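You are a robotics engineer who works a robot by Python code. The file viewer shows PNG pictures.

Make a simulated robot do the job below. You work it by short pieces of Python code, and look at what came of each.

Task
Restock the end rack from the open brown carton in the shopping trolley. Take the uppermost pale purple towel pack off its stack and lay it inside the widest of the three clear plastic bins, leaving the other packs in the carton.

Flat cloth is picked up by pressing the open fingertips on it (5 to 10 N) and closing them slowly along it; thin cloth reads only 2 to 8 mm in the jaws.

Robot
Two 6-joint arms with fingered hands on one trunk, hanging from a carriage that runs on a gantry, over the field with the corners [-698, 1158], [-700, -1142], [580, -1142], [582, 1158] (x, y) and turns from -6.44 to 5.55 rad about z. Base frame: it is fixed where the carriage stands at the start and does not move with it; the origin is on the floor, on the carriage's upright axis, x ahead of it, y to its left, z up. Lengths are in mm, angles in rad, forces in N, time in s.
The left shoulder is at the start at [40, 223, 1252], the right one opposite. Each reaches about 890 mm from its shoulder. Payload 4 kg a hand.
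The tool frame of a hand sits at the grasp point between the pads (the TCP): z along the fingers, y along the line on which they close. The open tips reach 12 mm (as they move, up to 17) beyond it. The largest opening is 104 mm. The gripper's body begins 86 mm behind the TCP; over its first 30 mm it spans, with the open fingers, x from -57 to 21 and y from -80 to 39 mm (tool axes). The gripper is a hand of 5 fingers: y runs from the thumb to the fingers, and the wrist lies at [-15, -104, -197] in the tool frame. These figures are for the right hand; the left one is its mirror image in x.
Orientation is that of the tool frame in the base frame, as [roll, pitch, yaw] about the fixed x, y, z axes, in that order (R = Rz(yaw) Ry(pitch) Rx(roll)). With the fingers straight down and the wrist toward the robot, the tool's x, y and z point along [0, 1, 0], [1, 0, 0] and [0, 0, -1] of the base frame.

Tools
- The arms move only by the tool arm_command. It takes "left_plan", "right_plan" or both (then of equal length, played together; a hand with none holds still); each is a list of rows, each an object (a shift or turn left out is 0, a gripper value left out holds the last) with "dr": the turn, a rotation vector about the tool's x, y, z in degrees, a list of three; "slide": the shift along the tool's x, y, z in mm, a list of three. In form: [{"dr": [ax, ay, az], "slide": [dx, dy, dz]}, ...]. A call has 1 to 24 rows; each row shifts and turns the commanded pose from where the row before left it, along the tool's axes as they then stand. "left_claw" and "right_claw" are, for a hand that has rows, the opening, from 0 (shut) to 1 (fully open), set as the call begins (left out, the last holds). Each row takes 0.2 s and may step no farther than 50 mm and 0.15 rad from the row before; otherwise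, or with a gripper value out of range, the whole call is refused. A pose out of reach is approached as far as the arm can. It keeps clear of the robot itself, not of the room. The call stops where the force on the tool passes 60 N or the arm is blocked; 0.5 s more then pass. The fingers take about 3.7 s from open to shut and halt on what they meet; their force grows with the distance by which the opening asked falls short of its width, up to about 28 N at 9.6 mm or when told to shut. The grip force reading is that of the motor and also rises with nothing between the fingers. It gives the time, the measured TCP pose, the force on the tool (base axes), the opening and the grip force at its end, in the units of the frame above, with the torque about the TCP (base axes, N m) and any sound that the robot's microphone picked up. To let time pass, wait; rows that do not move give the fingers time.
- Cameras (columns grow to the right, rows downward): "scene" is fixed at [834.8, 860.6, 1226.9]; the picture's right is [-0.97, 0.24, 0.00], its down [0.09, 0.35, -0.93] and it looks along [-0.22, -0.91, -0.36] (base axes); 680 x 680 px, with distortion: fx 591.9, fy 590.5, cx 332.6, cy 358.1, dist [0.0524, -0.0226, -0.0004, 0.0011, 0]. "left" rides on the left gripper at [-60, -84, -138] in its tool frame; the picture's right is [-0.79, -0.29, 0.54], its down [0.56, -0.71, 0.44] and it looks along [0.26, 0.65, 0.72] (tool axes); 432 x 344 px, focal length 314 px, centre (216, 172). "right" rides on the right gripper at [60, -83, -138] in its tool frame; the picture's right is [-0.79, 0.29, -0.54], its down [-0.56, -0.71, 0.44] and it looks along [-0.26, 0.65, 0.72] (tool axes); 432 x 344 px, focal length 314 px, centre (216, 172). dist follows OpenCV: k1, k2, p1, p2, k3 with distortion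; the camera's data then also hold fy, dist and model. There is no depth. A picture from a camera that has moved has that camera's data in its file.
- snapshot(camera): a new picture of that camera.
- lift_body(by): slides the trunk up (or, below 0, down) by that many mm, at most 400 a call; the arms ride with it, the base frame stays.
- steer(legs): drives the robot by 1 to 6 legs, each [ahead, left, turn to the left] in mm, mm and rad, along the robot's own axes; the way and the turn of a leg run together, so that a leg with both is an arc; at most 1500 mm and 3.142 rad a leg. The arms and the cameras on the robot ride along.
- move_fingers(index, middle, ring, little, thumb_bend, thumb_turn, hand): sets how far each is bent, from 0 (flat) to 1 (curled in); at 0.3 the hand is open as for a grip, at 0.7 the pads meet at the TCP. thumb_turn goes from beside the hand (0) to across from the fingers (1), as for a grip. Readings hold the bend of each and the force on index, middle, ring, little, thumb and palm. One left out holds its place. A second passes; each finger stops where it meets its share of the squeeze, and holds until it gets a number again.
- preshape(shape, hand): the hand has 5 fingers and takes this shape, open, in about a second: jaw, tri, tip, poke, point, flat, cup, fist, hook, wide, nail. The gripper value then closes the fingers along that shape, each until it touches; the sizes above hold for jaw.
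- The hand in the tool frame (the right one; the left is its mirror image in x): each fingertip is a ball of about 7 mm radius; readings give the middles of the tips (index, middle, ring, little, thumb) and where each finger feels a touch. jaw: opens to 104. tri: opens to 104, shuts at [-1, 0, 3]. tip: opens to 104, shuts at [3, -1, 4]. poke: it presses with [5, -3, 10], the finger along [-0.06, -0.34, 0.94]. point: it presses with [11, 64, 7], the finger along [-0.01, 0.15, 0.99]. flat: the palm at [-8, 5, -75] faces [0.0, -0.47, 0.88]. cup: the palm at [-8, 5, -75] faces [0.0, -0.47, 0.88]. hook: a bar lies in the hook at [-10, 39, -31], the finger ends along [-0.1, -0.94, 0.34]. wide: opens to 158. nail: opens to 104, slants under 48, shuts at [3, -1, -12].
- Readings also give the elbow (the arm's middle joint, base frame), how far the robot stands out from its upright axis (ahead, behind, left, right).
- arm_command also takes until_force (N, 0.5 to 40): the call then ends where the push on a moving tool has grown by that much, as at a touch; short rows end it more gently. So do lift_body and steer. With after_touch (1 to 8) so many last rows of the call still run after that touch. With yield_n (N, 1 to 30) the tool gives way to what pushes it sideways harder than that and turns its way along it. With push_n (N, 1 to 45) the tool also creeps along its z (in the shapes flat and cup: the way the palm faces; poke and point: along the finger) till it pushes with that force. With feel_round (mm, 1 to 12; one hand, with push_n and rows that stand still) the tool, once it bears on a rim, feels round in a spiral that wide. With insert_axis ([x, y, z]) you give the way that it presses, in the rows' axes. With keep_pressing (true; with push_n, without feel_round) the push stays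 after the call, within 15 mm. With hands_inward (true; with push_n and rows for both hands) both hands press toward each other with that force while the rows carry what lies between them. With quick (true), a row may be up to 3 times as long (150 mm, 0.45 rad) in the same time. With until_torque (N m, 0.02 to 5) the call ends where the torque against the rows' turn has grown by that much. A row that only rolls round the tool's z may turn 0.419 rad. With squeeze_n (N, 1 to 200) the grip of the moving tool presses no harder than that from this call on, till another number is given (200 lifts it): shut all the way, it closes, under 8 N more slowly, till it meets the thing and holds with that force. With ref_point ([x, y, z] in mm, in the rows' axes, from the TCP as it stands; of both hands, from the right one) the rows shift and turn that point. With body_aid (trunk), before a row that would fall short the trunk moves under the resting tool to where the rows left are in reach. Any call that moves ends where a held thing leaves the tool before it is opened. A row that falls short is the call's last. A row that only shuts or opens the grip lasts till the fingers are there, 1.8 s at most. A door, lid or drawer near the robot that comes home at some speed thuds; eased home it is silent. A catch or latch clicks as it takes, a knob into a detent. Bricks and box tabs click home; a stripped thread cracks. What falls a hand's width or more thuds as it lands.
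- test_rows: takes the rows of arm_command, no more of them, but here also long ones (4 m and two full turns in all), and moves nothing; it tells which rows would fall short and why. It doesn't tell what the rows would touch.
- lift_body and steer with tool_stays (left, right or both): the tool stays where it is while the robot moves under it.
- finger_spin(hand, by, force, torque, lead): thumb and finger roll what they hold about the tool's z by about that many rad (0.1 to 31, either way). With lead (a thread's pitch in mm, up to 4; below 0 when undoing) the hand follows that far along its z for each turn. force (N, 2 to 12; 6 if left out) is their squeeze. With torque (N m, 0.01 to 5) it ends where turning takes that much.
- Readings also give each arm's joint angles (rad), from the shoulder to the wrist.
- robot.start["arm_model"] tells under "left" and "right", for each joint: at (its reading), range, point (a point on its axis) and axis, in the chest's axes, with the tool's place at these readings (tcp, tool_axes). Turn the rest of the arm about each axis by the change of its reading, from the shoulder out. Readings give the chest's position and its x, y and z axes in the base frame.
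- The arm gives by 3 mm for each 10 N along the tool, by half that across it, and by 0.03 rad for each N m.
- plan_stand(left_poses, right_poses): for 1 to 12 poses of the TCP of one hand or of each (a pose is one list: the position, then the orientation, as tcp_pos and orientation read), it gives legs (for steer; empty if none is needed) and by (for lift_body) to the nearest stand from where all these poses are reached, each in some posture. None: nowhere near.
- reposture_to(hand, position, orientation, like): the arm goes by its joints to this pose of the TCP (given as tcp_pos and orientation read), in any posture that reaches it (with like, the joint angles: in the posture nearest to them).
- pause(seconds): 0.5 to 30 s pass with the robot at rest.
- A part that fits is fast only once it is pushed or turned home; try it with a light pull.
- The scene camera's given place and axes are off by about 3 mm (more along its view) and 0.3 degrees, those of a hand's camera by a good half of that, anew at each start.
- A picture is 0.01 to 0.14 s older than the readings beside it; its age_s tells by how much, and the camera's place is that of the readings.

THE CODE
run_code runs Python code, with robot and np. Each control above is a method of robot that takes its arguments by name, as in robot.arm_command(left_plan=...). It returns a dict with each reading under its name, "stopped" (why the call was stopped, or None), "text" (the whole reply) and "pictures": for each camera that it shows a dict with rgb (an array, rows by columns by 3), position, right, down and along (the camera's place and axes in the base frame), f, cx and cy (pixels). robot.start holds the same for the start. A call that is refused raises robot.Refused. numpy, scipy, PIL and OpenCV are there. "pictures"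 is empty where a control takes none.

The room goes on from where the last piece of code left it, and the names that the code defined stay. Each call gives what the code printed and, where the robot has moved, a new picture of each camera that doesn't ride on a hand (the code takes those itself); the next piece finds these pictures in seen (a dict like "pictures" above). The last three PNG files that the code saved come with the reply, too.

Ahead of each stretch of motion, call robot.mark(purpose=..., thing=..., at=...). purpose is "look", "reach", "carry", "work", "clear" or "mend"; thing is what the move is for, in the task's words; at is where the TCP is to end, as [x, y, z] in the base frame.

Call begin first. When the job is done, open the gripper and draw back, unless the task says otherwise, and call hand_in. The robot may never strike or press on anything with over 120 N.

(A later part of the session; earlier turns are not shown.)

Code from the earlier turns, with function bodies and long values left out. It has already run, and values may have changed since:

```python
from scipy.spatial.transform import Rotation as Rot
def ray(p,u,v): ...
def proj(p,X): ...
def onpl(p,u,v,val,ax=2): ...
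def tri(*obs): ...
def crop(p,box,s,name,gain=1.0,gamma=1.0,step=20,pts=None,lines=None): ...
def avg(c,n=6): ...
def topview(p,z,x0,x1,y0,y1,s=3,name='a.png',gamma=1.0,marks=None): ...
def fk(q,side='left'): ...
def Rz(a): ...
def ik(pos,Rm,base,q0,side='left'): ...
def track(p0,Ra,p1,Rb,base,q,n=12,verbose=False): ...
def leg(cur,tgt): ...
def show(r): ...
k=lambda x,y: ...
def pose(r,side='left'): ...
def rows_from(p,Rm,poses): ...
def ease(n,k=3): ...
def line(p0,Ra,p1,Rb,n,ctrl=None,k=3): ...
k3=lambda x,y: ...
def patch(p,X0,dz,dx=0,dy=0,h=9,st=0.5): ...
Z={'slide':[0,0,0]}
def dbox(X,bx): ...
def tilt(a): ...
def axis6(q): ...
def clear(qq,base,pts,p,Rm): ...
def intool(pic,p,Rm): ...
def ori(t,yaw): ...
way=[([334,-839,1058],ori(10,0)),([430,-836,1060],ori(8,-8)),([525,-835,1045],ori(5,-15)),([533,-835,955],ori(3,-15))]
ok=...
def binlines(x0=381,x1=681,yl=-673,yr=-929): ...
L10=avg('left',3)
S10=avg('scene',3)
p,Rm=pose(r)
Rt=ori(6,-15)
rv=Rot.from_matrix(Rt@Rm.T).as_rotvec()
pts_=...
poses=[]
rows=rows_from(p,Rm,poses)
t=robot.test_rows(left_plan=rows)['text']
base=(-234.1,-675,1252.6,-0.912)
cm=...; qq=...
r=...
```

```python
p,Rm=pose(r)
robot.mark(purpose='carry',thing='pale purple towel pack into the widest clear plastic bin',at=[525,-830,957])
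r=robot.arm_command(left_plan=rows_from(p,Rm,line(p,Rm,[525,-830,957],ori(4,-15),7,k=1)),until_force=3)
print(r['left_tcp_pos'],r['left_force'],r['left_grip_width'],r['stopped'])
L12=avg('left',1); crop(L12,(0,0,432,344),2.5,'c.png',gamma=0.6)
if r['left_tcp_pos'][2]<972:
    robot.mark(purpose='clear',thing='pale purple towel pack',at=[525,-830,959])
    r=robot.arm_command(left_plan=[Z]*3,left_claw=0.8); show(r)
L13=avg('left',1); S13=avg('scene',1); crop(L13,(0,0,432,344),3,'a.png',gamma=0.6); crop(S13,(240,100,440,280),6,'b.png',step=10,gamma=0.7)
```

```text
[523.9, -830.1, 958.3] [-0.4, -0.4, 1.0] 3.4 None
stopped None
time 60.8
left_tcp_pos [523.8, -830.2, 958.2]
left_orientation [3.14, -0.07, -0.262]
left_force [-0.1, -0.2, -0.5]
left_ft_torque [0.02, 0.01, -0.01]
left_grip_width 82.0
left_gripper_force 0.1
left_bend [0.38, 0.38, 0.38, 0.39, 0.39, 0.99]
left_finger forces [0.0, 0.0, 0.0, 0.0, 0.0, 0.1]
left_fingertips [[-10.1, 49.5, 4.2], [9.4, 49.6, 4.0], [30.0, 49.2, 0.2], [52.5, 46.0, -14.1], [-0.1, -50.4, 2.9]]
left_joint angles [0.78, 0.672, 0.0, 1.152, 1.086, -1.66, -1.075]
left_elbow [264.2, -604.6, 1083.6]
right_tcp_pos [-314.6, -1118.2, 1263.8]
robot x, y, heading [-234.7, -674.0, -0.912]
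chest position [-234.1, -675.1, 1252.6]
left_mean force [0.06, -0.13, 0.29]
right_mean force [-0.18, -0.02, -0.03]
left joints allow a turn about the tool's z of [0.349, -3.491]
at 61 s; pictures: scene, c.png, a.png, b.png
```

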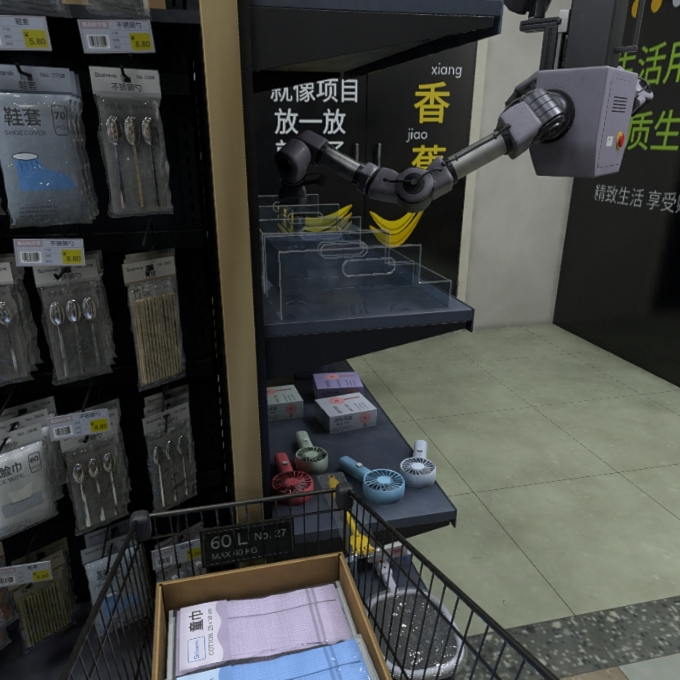

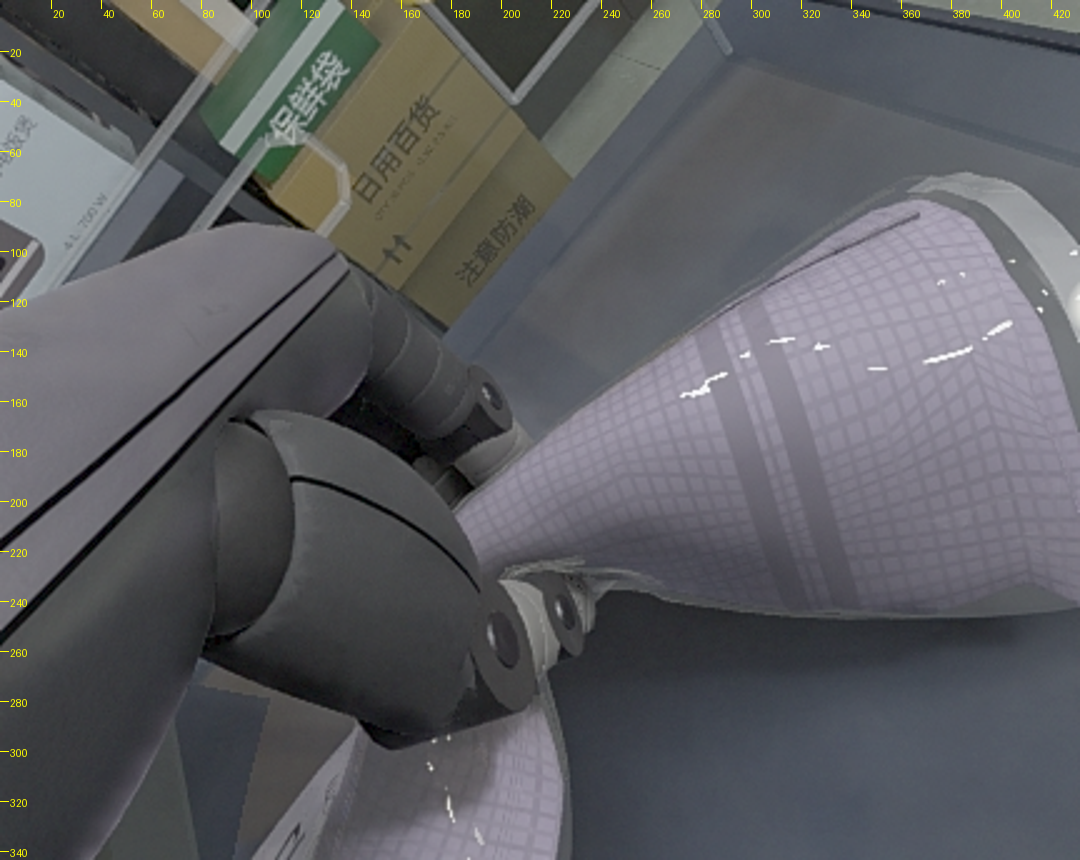

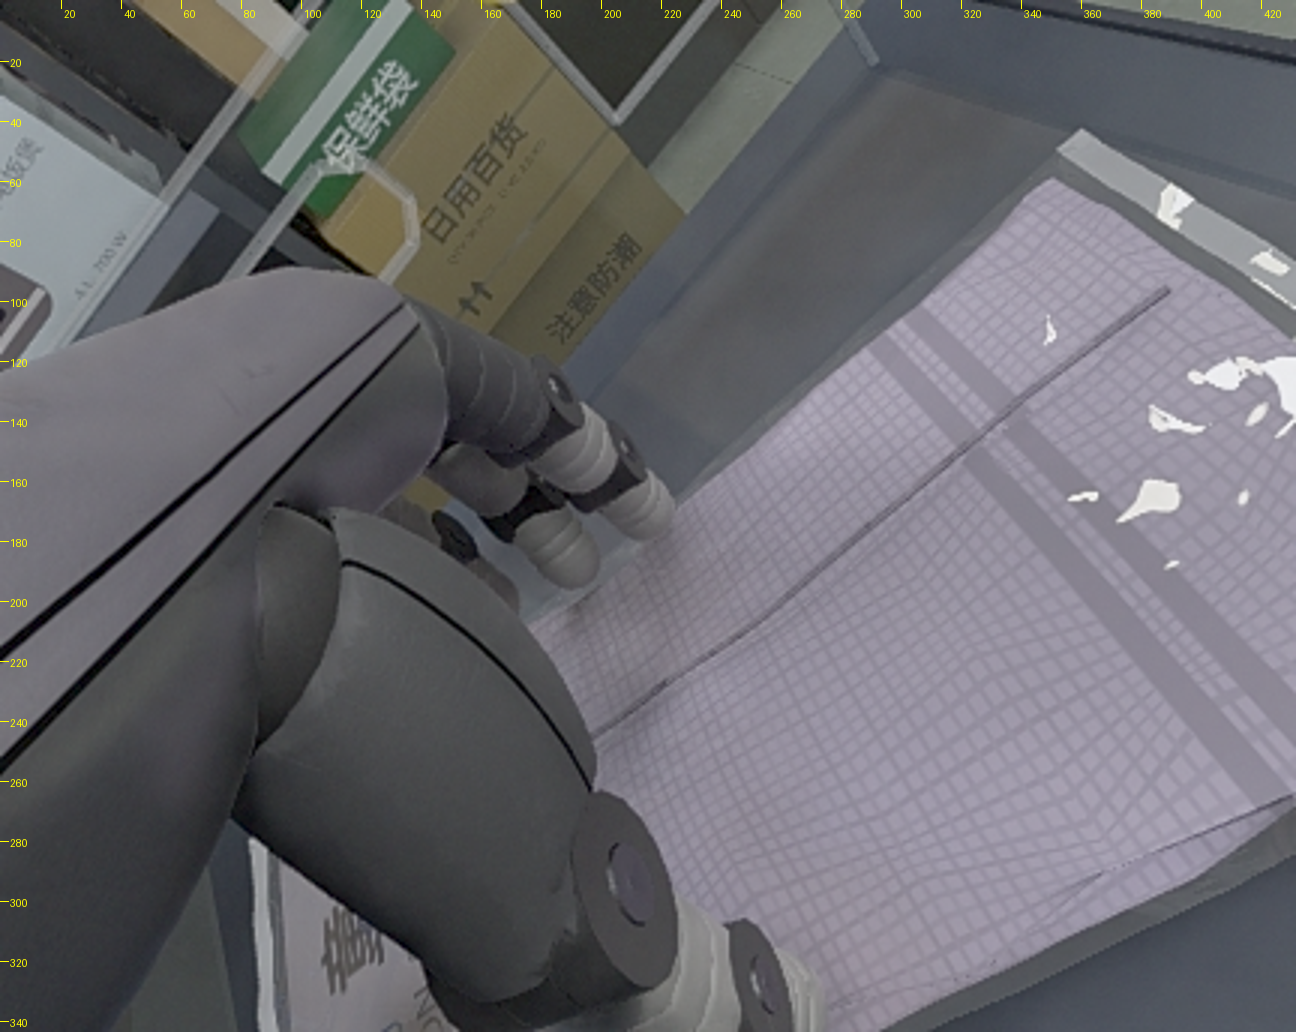

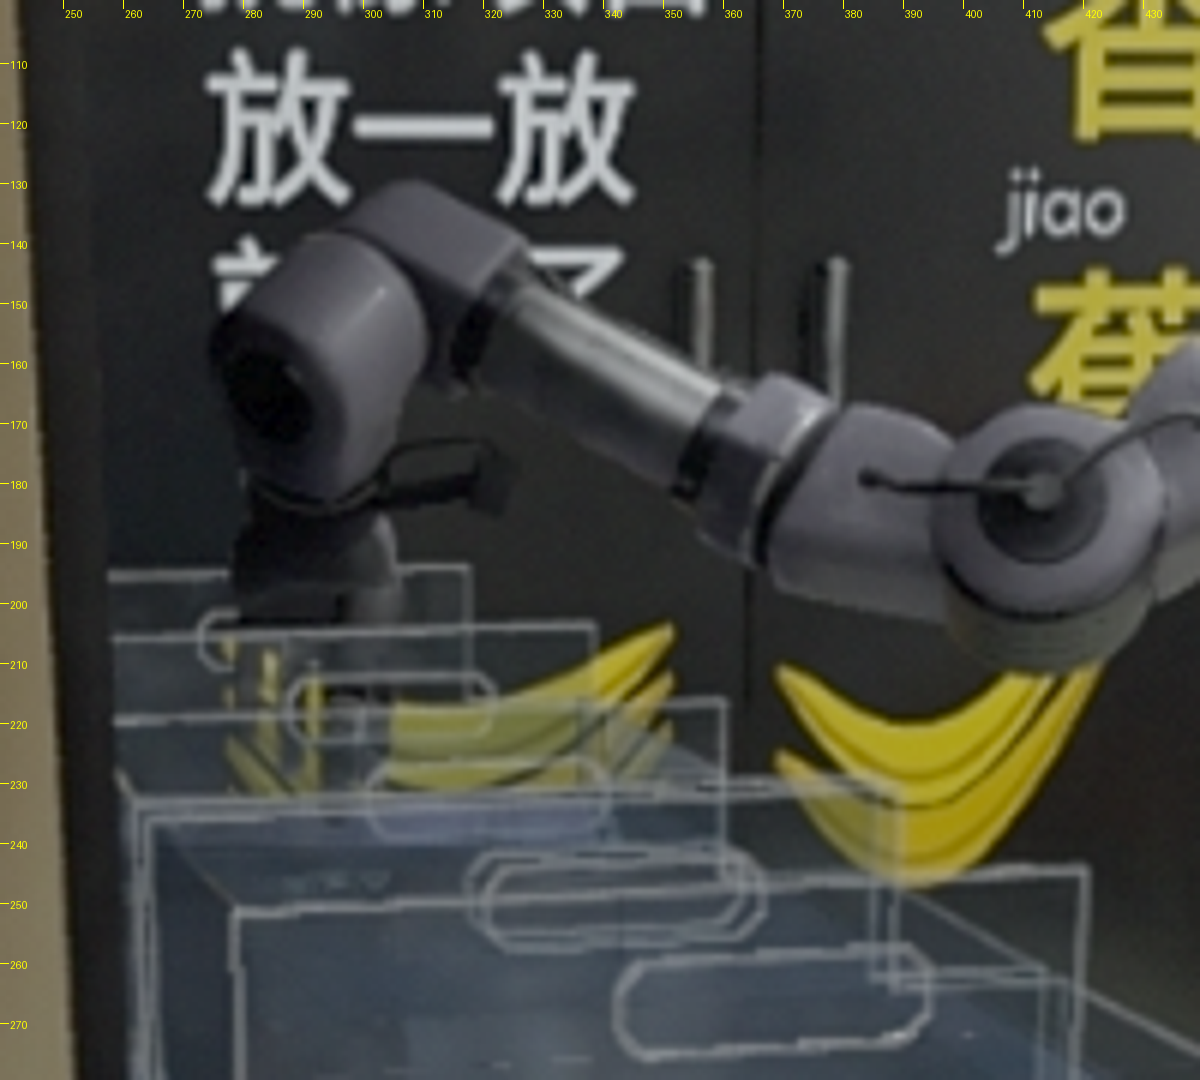

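```python
p,Rm=pose(r)
poses=line(p,Rm,[295,-815,1055],ori(4,-15),11,ctrl=[520,-815,1060])
rows=rows_from(p,Rm,poses); t=robot.test_rows(left_plan=rows)['text']; print(t[:200])
qq=np.array(r['left_joint angles']); cm=99
for p_,R_ in poses:
    qq,e,pts=ik(p_,R_,base,qq); c=clear(qq,base,pts,p_,R_)[0]; cm=min(cm,c[0]); print(p_.round(0),qq.round(2),c)
if t.startswith('every') and cm>15:
    robot.mark(purpose='clear',thing='pale purple towel pack',at=[295,-815,1055])
    r=robot.arm_command(left_plan=rows,left_claw=1.0); show(r)
    L14=avg('left',3); S14=avg('scene',3); crop(L14,(0,0,432,344),3,'a.png',gamma=0.6); crop(S14,(240,170,490,360),5,'b.png',gamma=0.7)
    topview(L13,943,340,720,-960,-660,s=3,name='c.png',gamma=0.6)
```

```text
every row is in reach
left fingertips at the last pose, as now bent (base frame): [[274.0, -859.0, 1050.0], [293.0, -864.0, 1052.0], [312.0, -869.0, 1057.0], [334.0, -872.0, 1072.0], [309.0, -766.0, 1
[ 523. -829.  968.] [ 0.78  0.69  0.    1.18  1.1  -1.67 -1.05] (41, 'cam', 'b3L')
[ 517. -826.  987.] [ 0.77  0.71  0.    1.25  1.13 -1.7  -1.  ] (54, 'cam', 'b3L')
[ 499. -822. 1012.] [ 0.73  0.76  0.    1.39  1.2  -1.73 -0.89] (68, 'j5', 'b3L')
[ 474. -820. 1029.] [ 0.66  0.81  0.    1.54  1.27 -1.73 -0.78] (73, 'wh', 'lip')
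[ 446. -818. 1040.] [ 0.58  0.86  0.    1.69  1.34 -1.7  -0.66] (50, 'wh', 'lip')
[ 417. -817. 1047.] [ 0.51  0.92  0.    1.83  1.4  -1.65 -0.56] (37, 'wh', 'lip')
[ 386. -816. 1052.] [ 0.44  0.98  0.    1.96  1.44 -1.59 -0.46] (36, 'wh', 'lip')
[ 356. -815. 1054.] [ 0.36  1.05  0.    2.08  1.47 -1.51 -0.37] (42, 'wr', 'lip')
[ 326. -815. 1055.] [ 0.3   1.11  0.    2.19  1.48 -1.44 -0.29] (39, 'wr', 'lip')
[ 305. -815. 1055.] [ 0.26  1.14  0.    2.26  1.48 -1.4  -0.23] (41, 'wr', 'lip')
[ 295. -815. 1055.] [ 0.24  1.16  0.    2.3   1.47 -1.38 -0.2 ] (43, 'wr', 'lip')
stopped None
time 63.4
left_tcp_pos [296.2, -812.8, 1055.9]
left_orientation [-3.141, -0.072, -0.262]
left_force [-0.7, -0.2, -0.5]
left_ft_torque [0.02, 0.0, -0.02]
left_grip_width 103.8
left_gripper_force 0.1
left_bend [0.3, 0.3, 0.3, 0.3, 0.3, 0.98]
left_finger forces [0.1, 0.0, 0.1, 0.0, 0.1, 0.0]
left_fingertips [[-11.2, 57.4, 3.2], [9.3, 58.5, 4.4], [30.9, 58.3, -0.1], [55.1, 54.9, -18.3], [-0.2, -60.0, 2.3]]
left_joint angles [0.239, 1.162, 0.0, 2.295, 1.48, -1.37, -0.201]
left_elbow [252.9, -423.6, 1129.6]
right_tcp_pos [-314.7, -1118.3, 1263.8]
robot x, y, heading [-234.7, -674.0, -0.912]
chest position [-234.2, -675.1, 1252.6]
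left joints allow a turn about the tool's z of [0.698, -0.873]
at 63 s; pictures: scene, a.png, b.png, c.png
```

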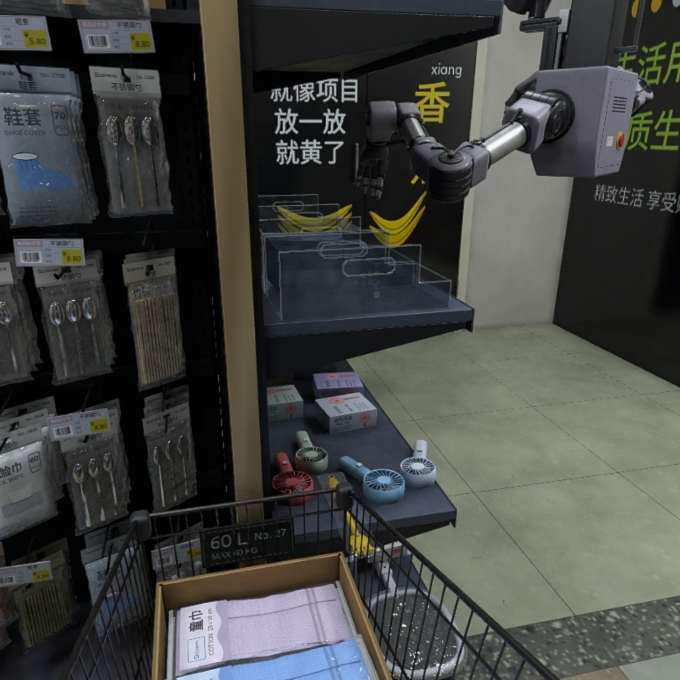

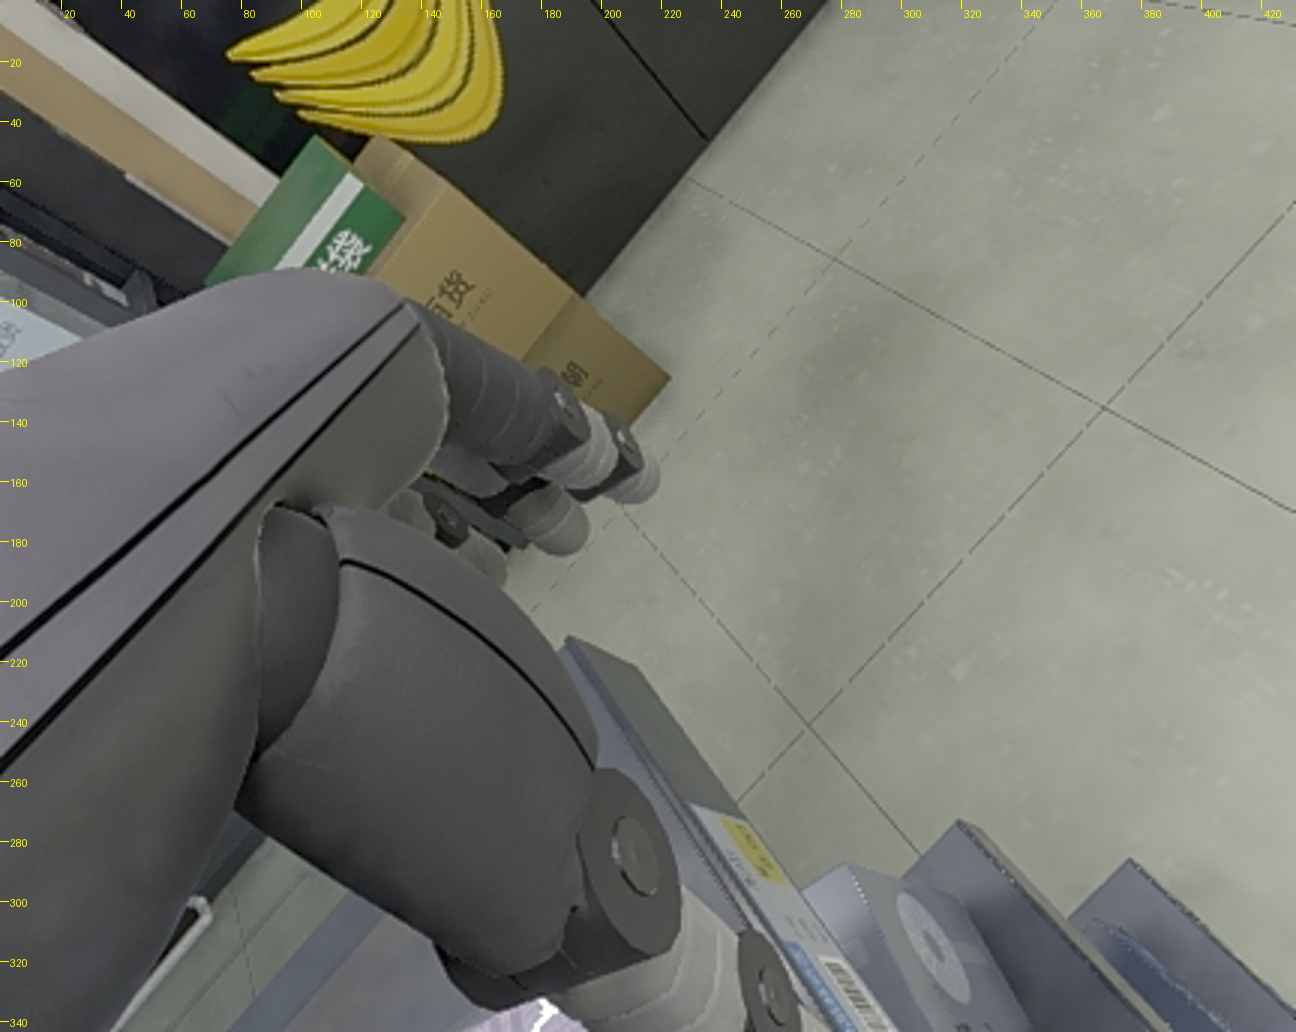

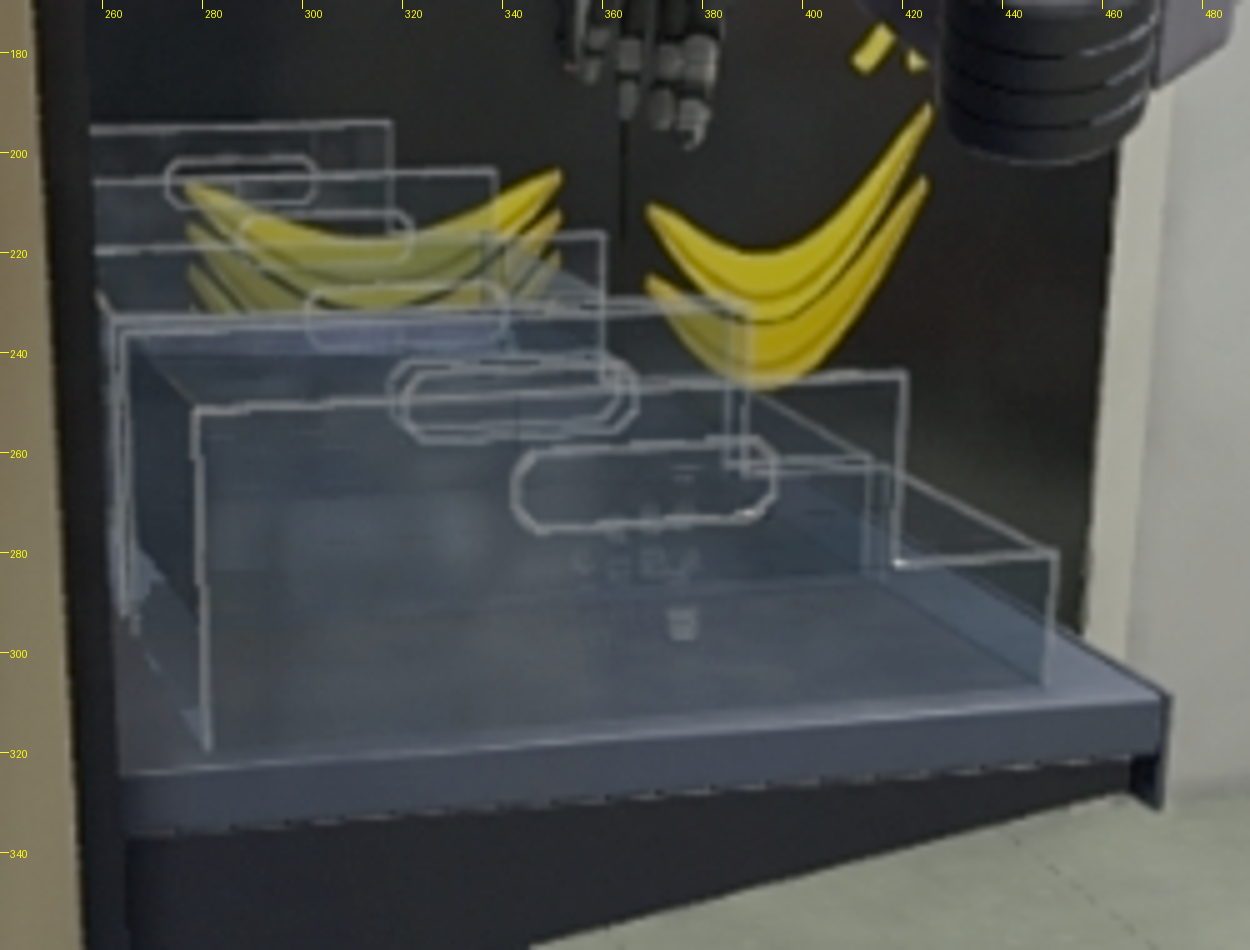

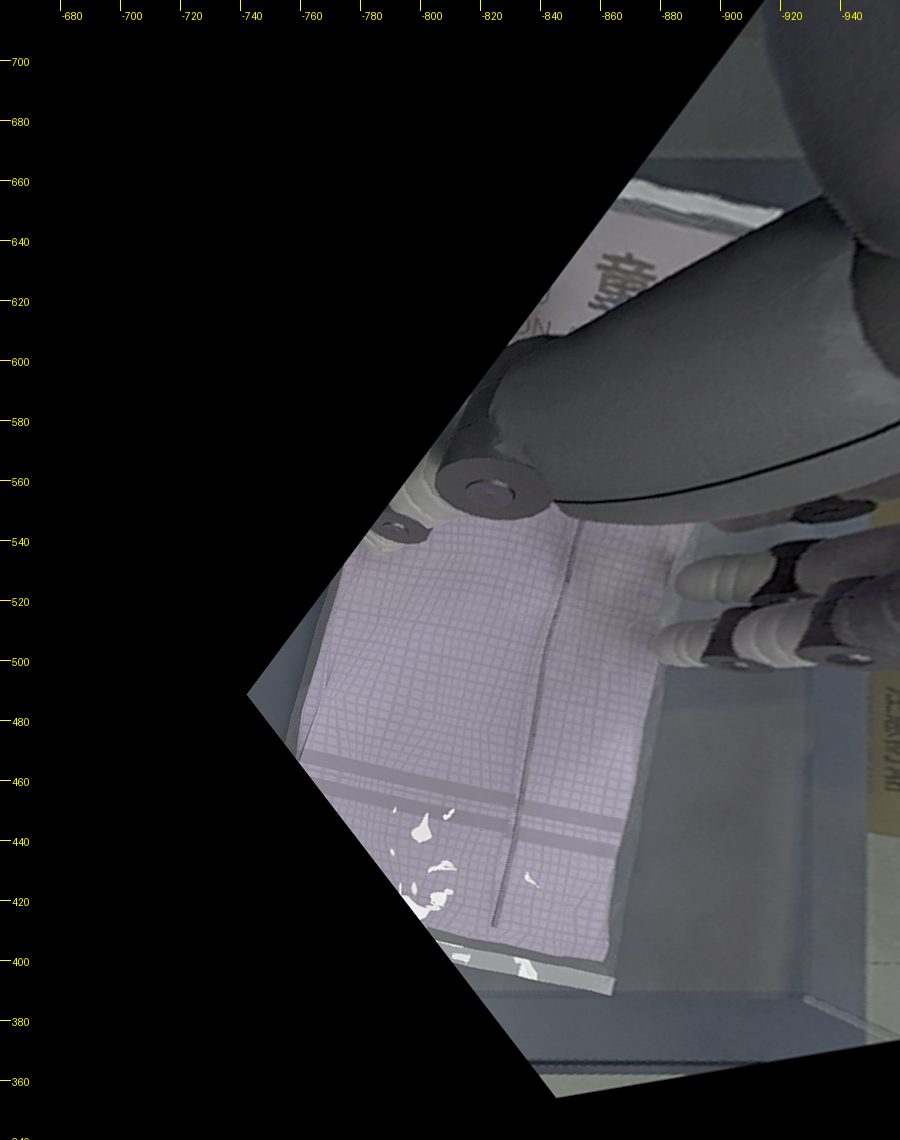

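Request:
hand_in()

```text
Handed in.
```

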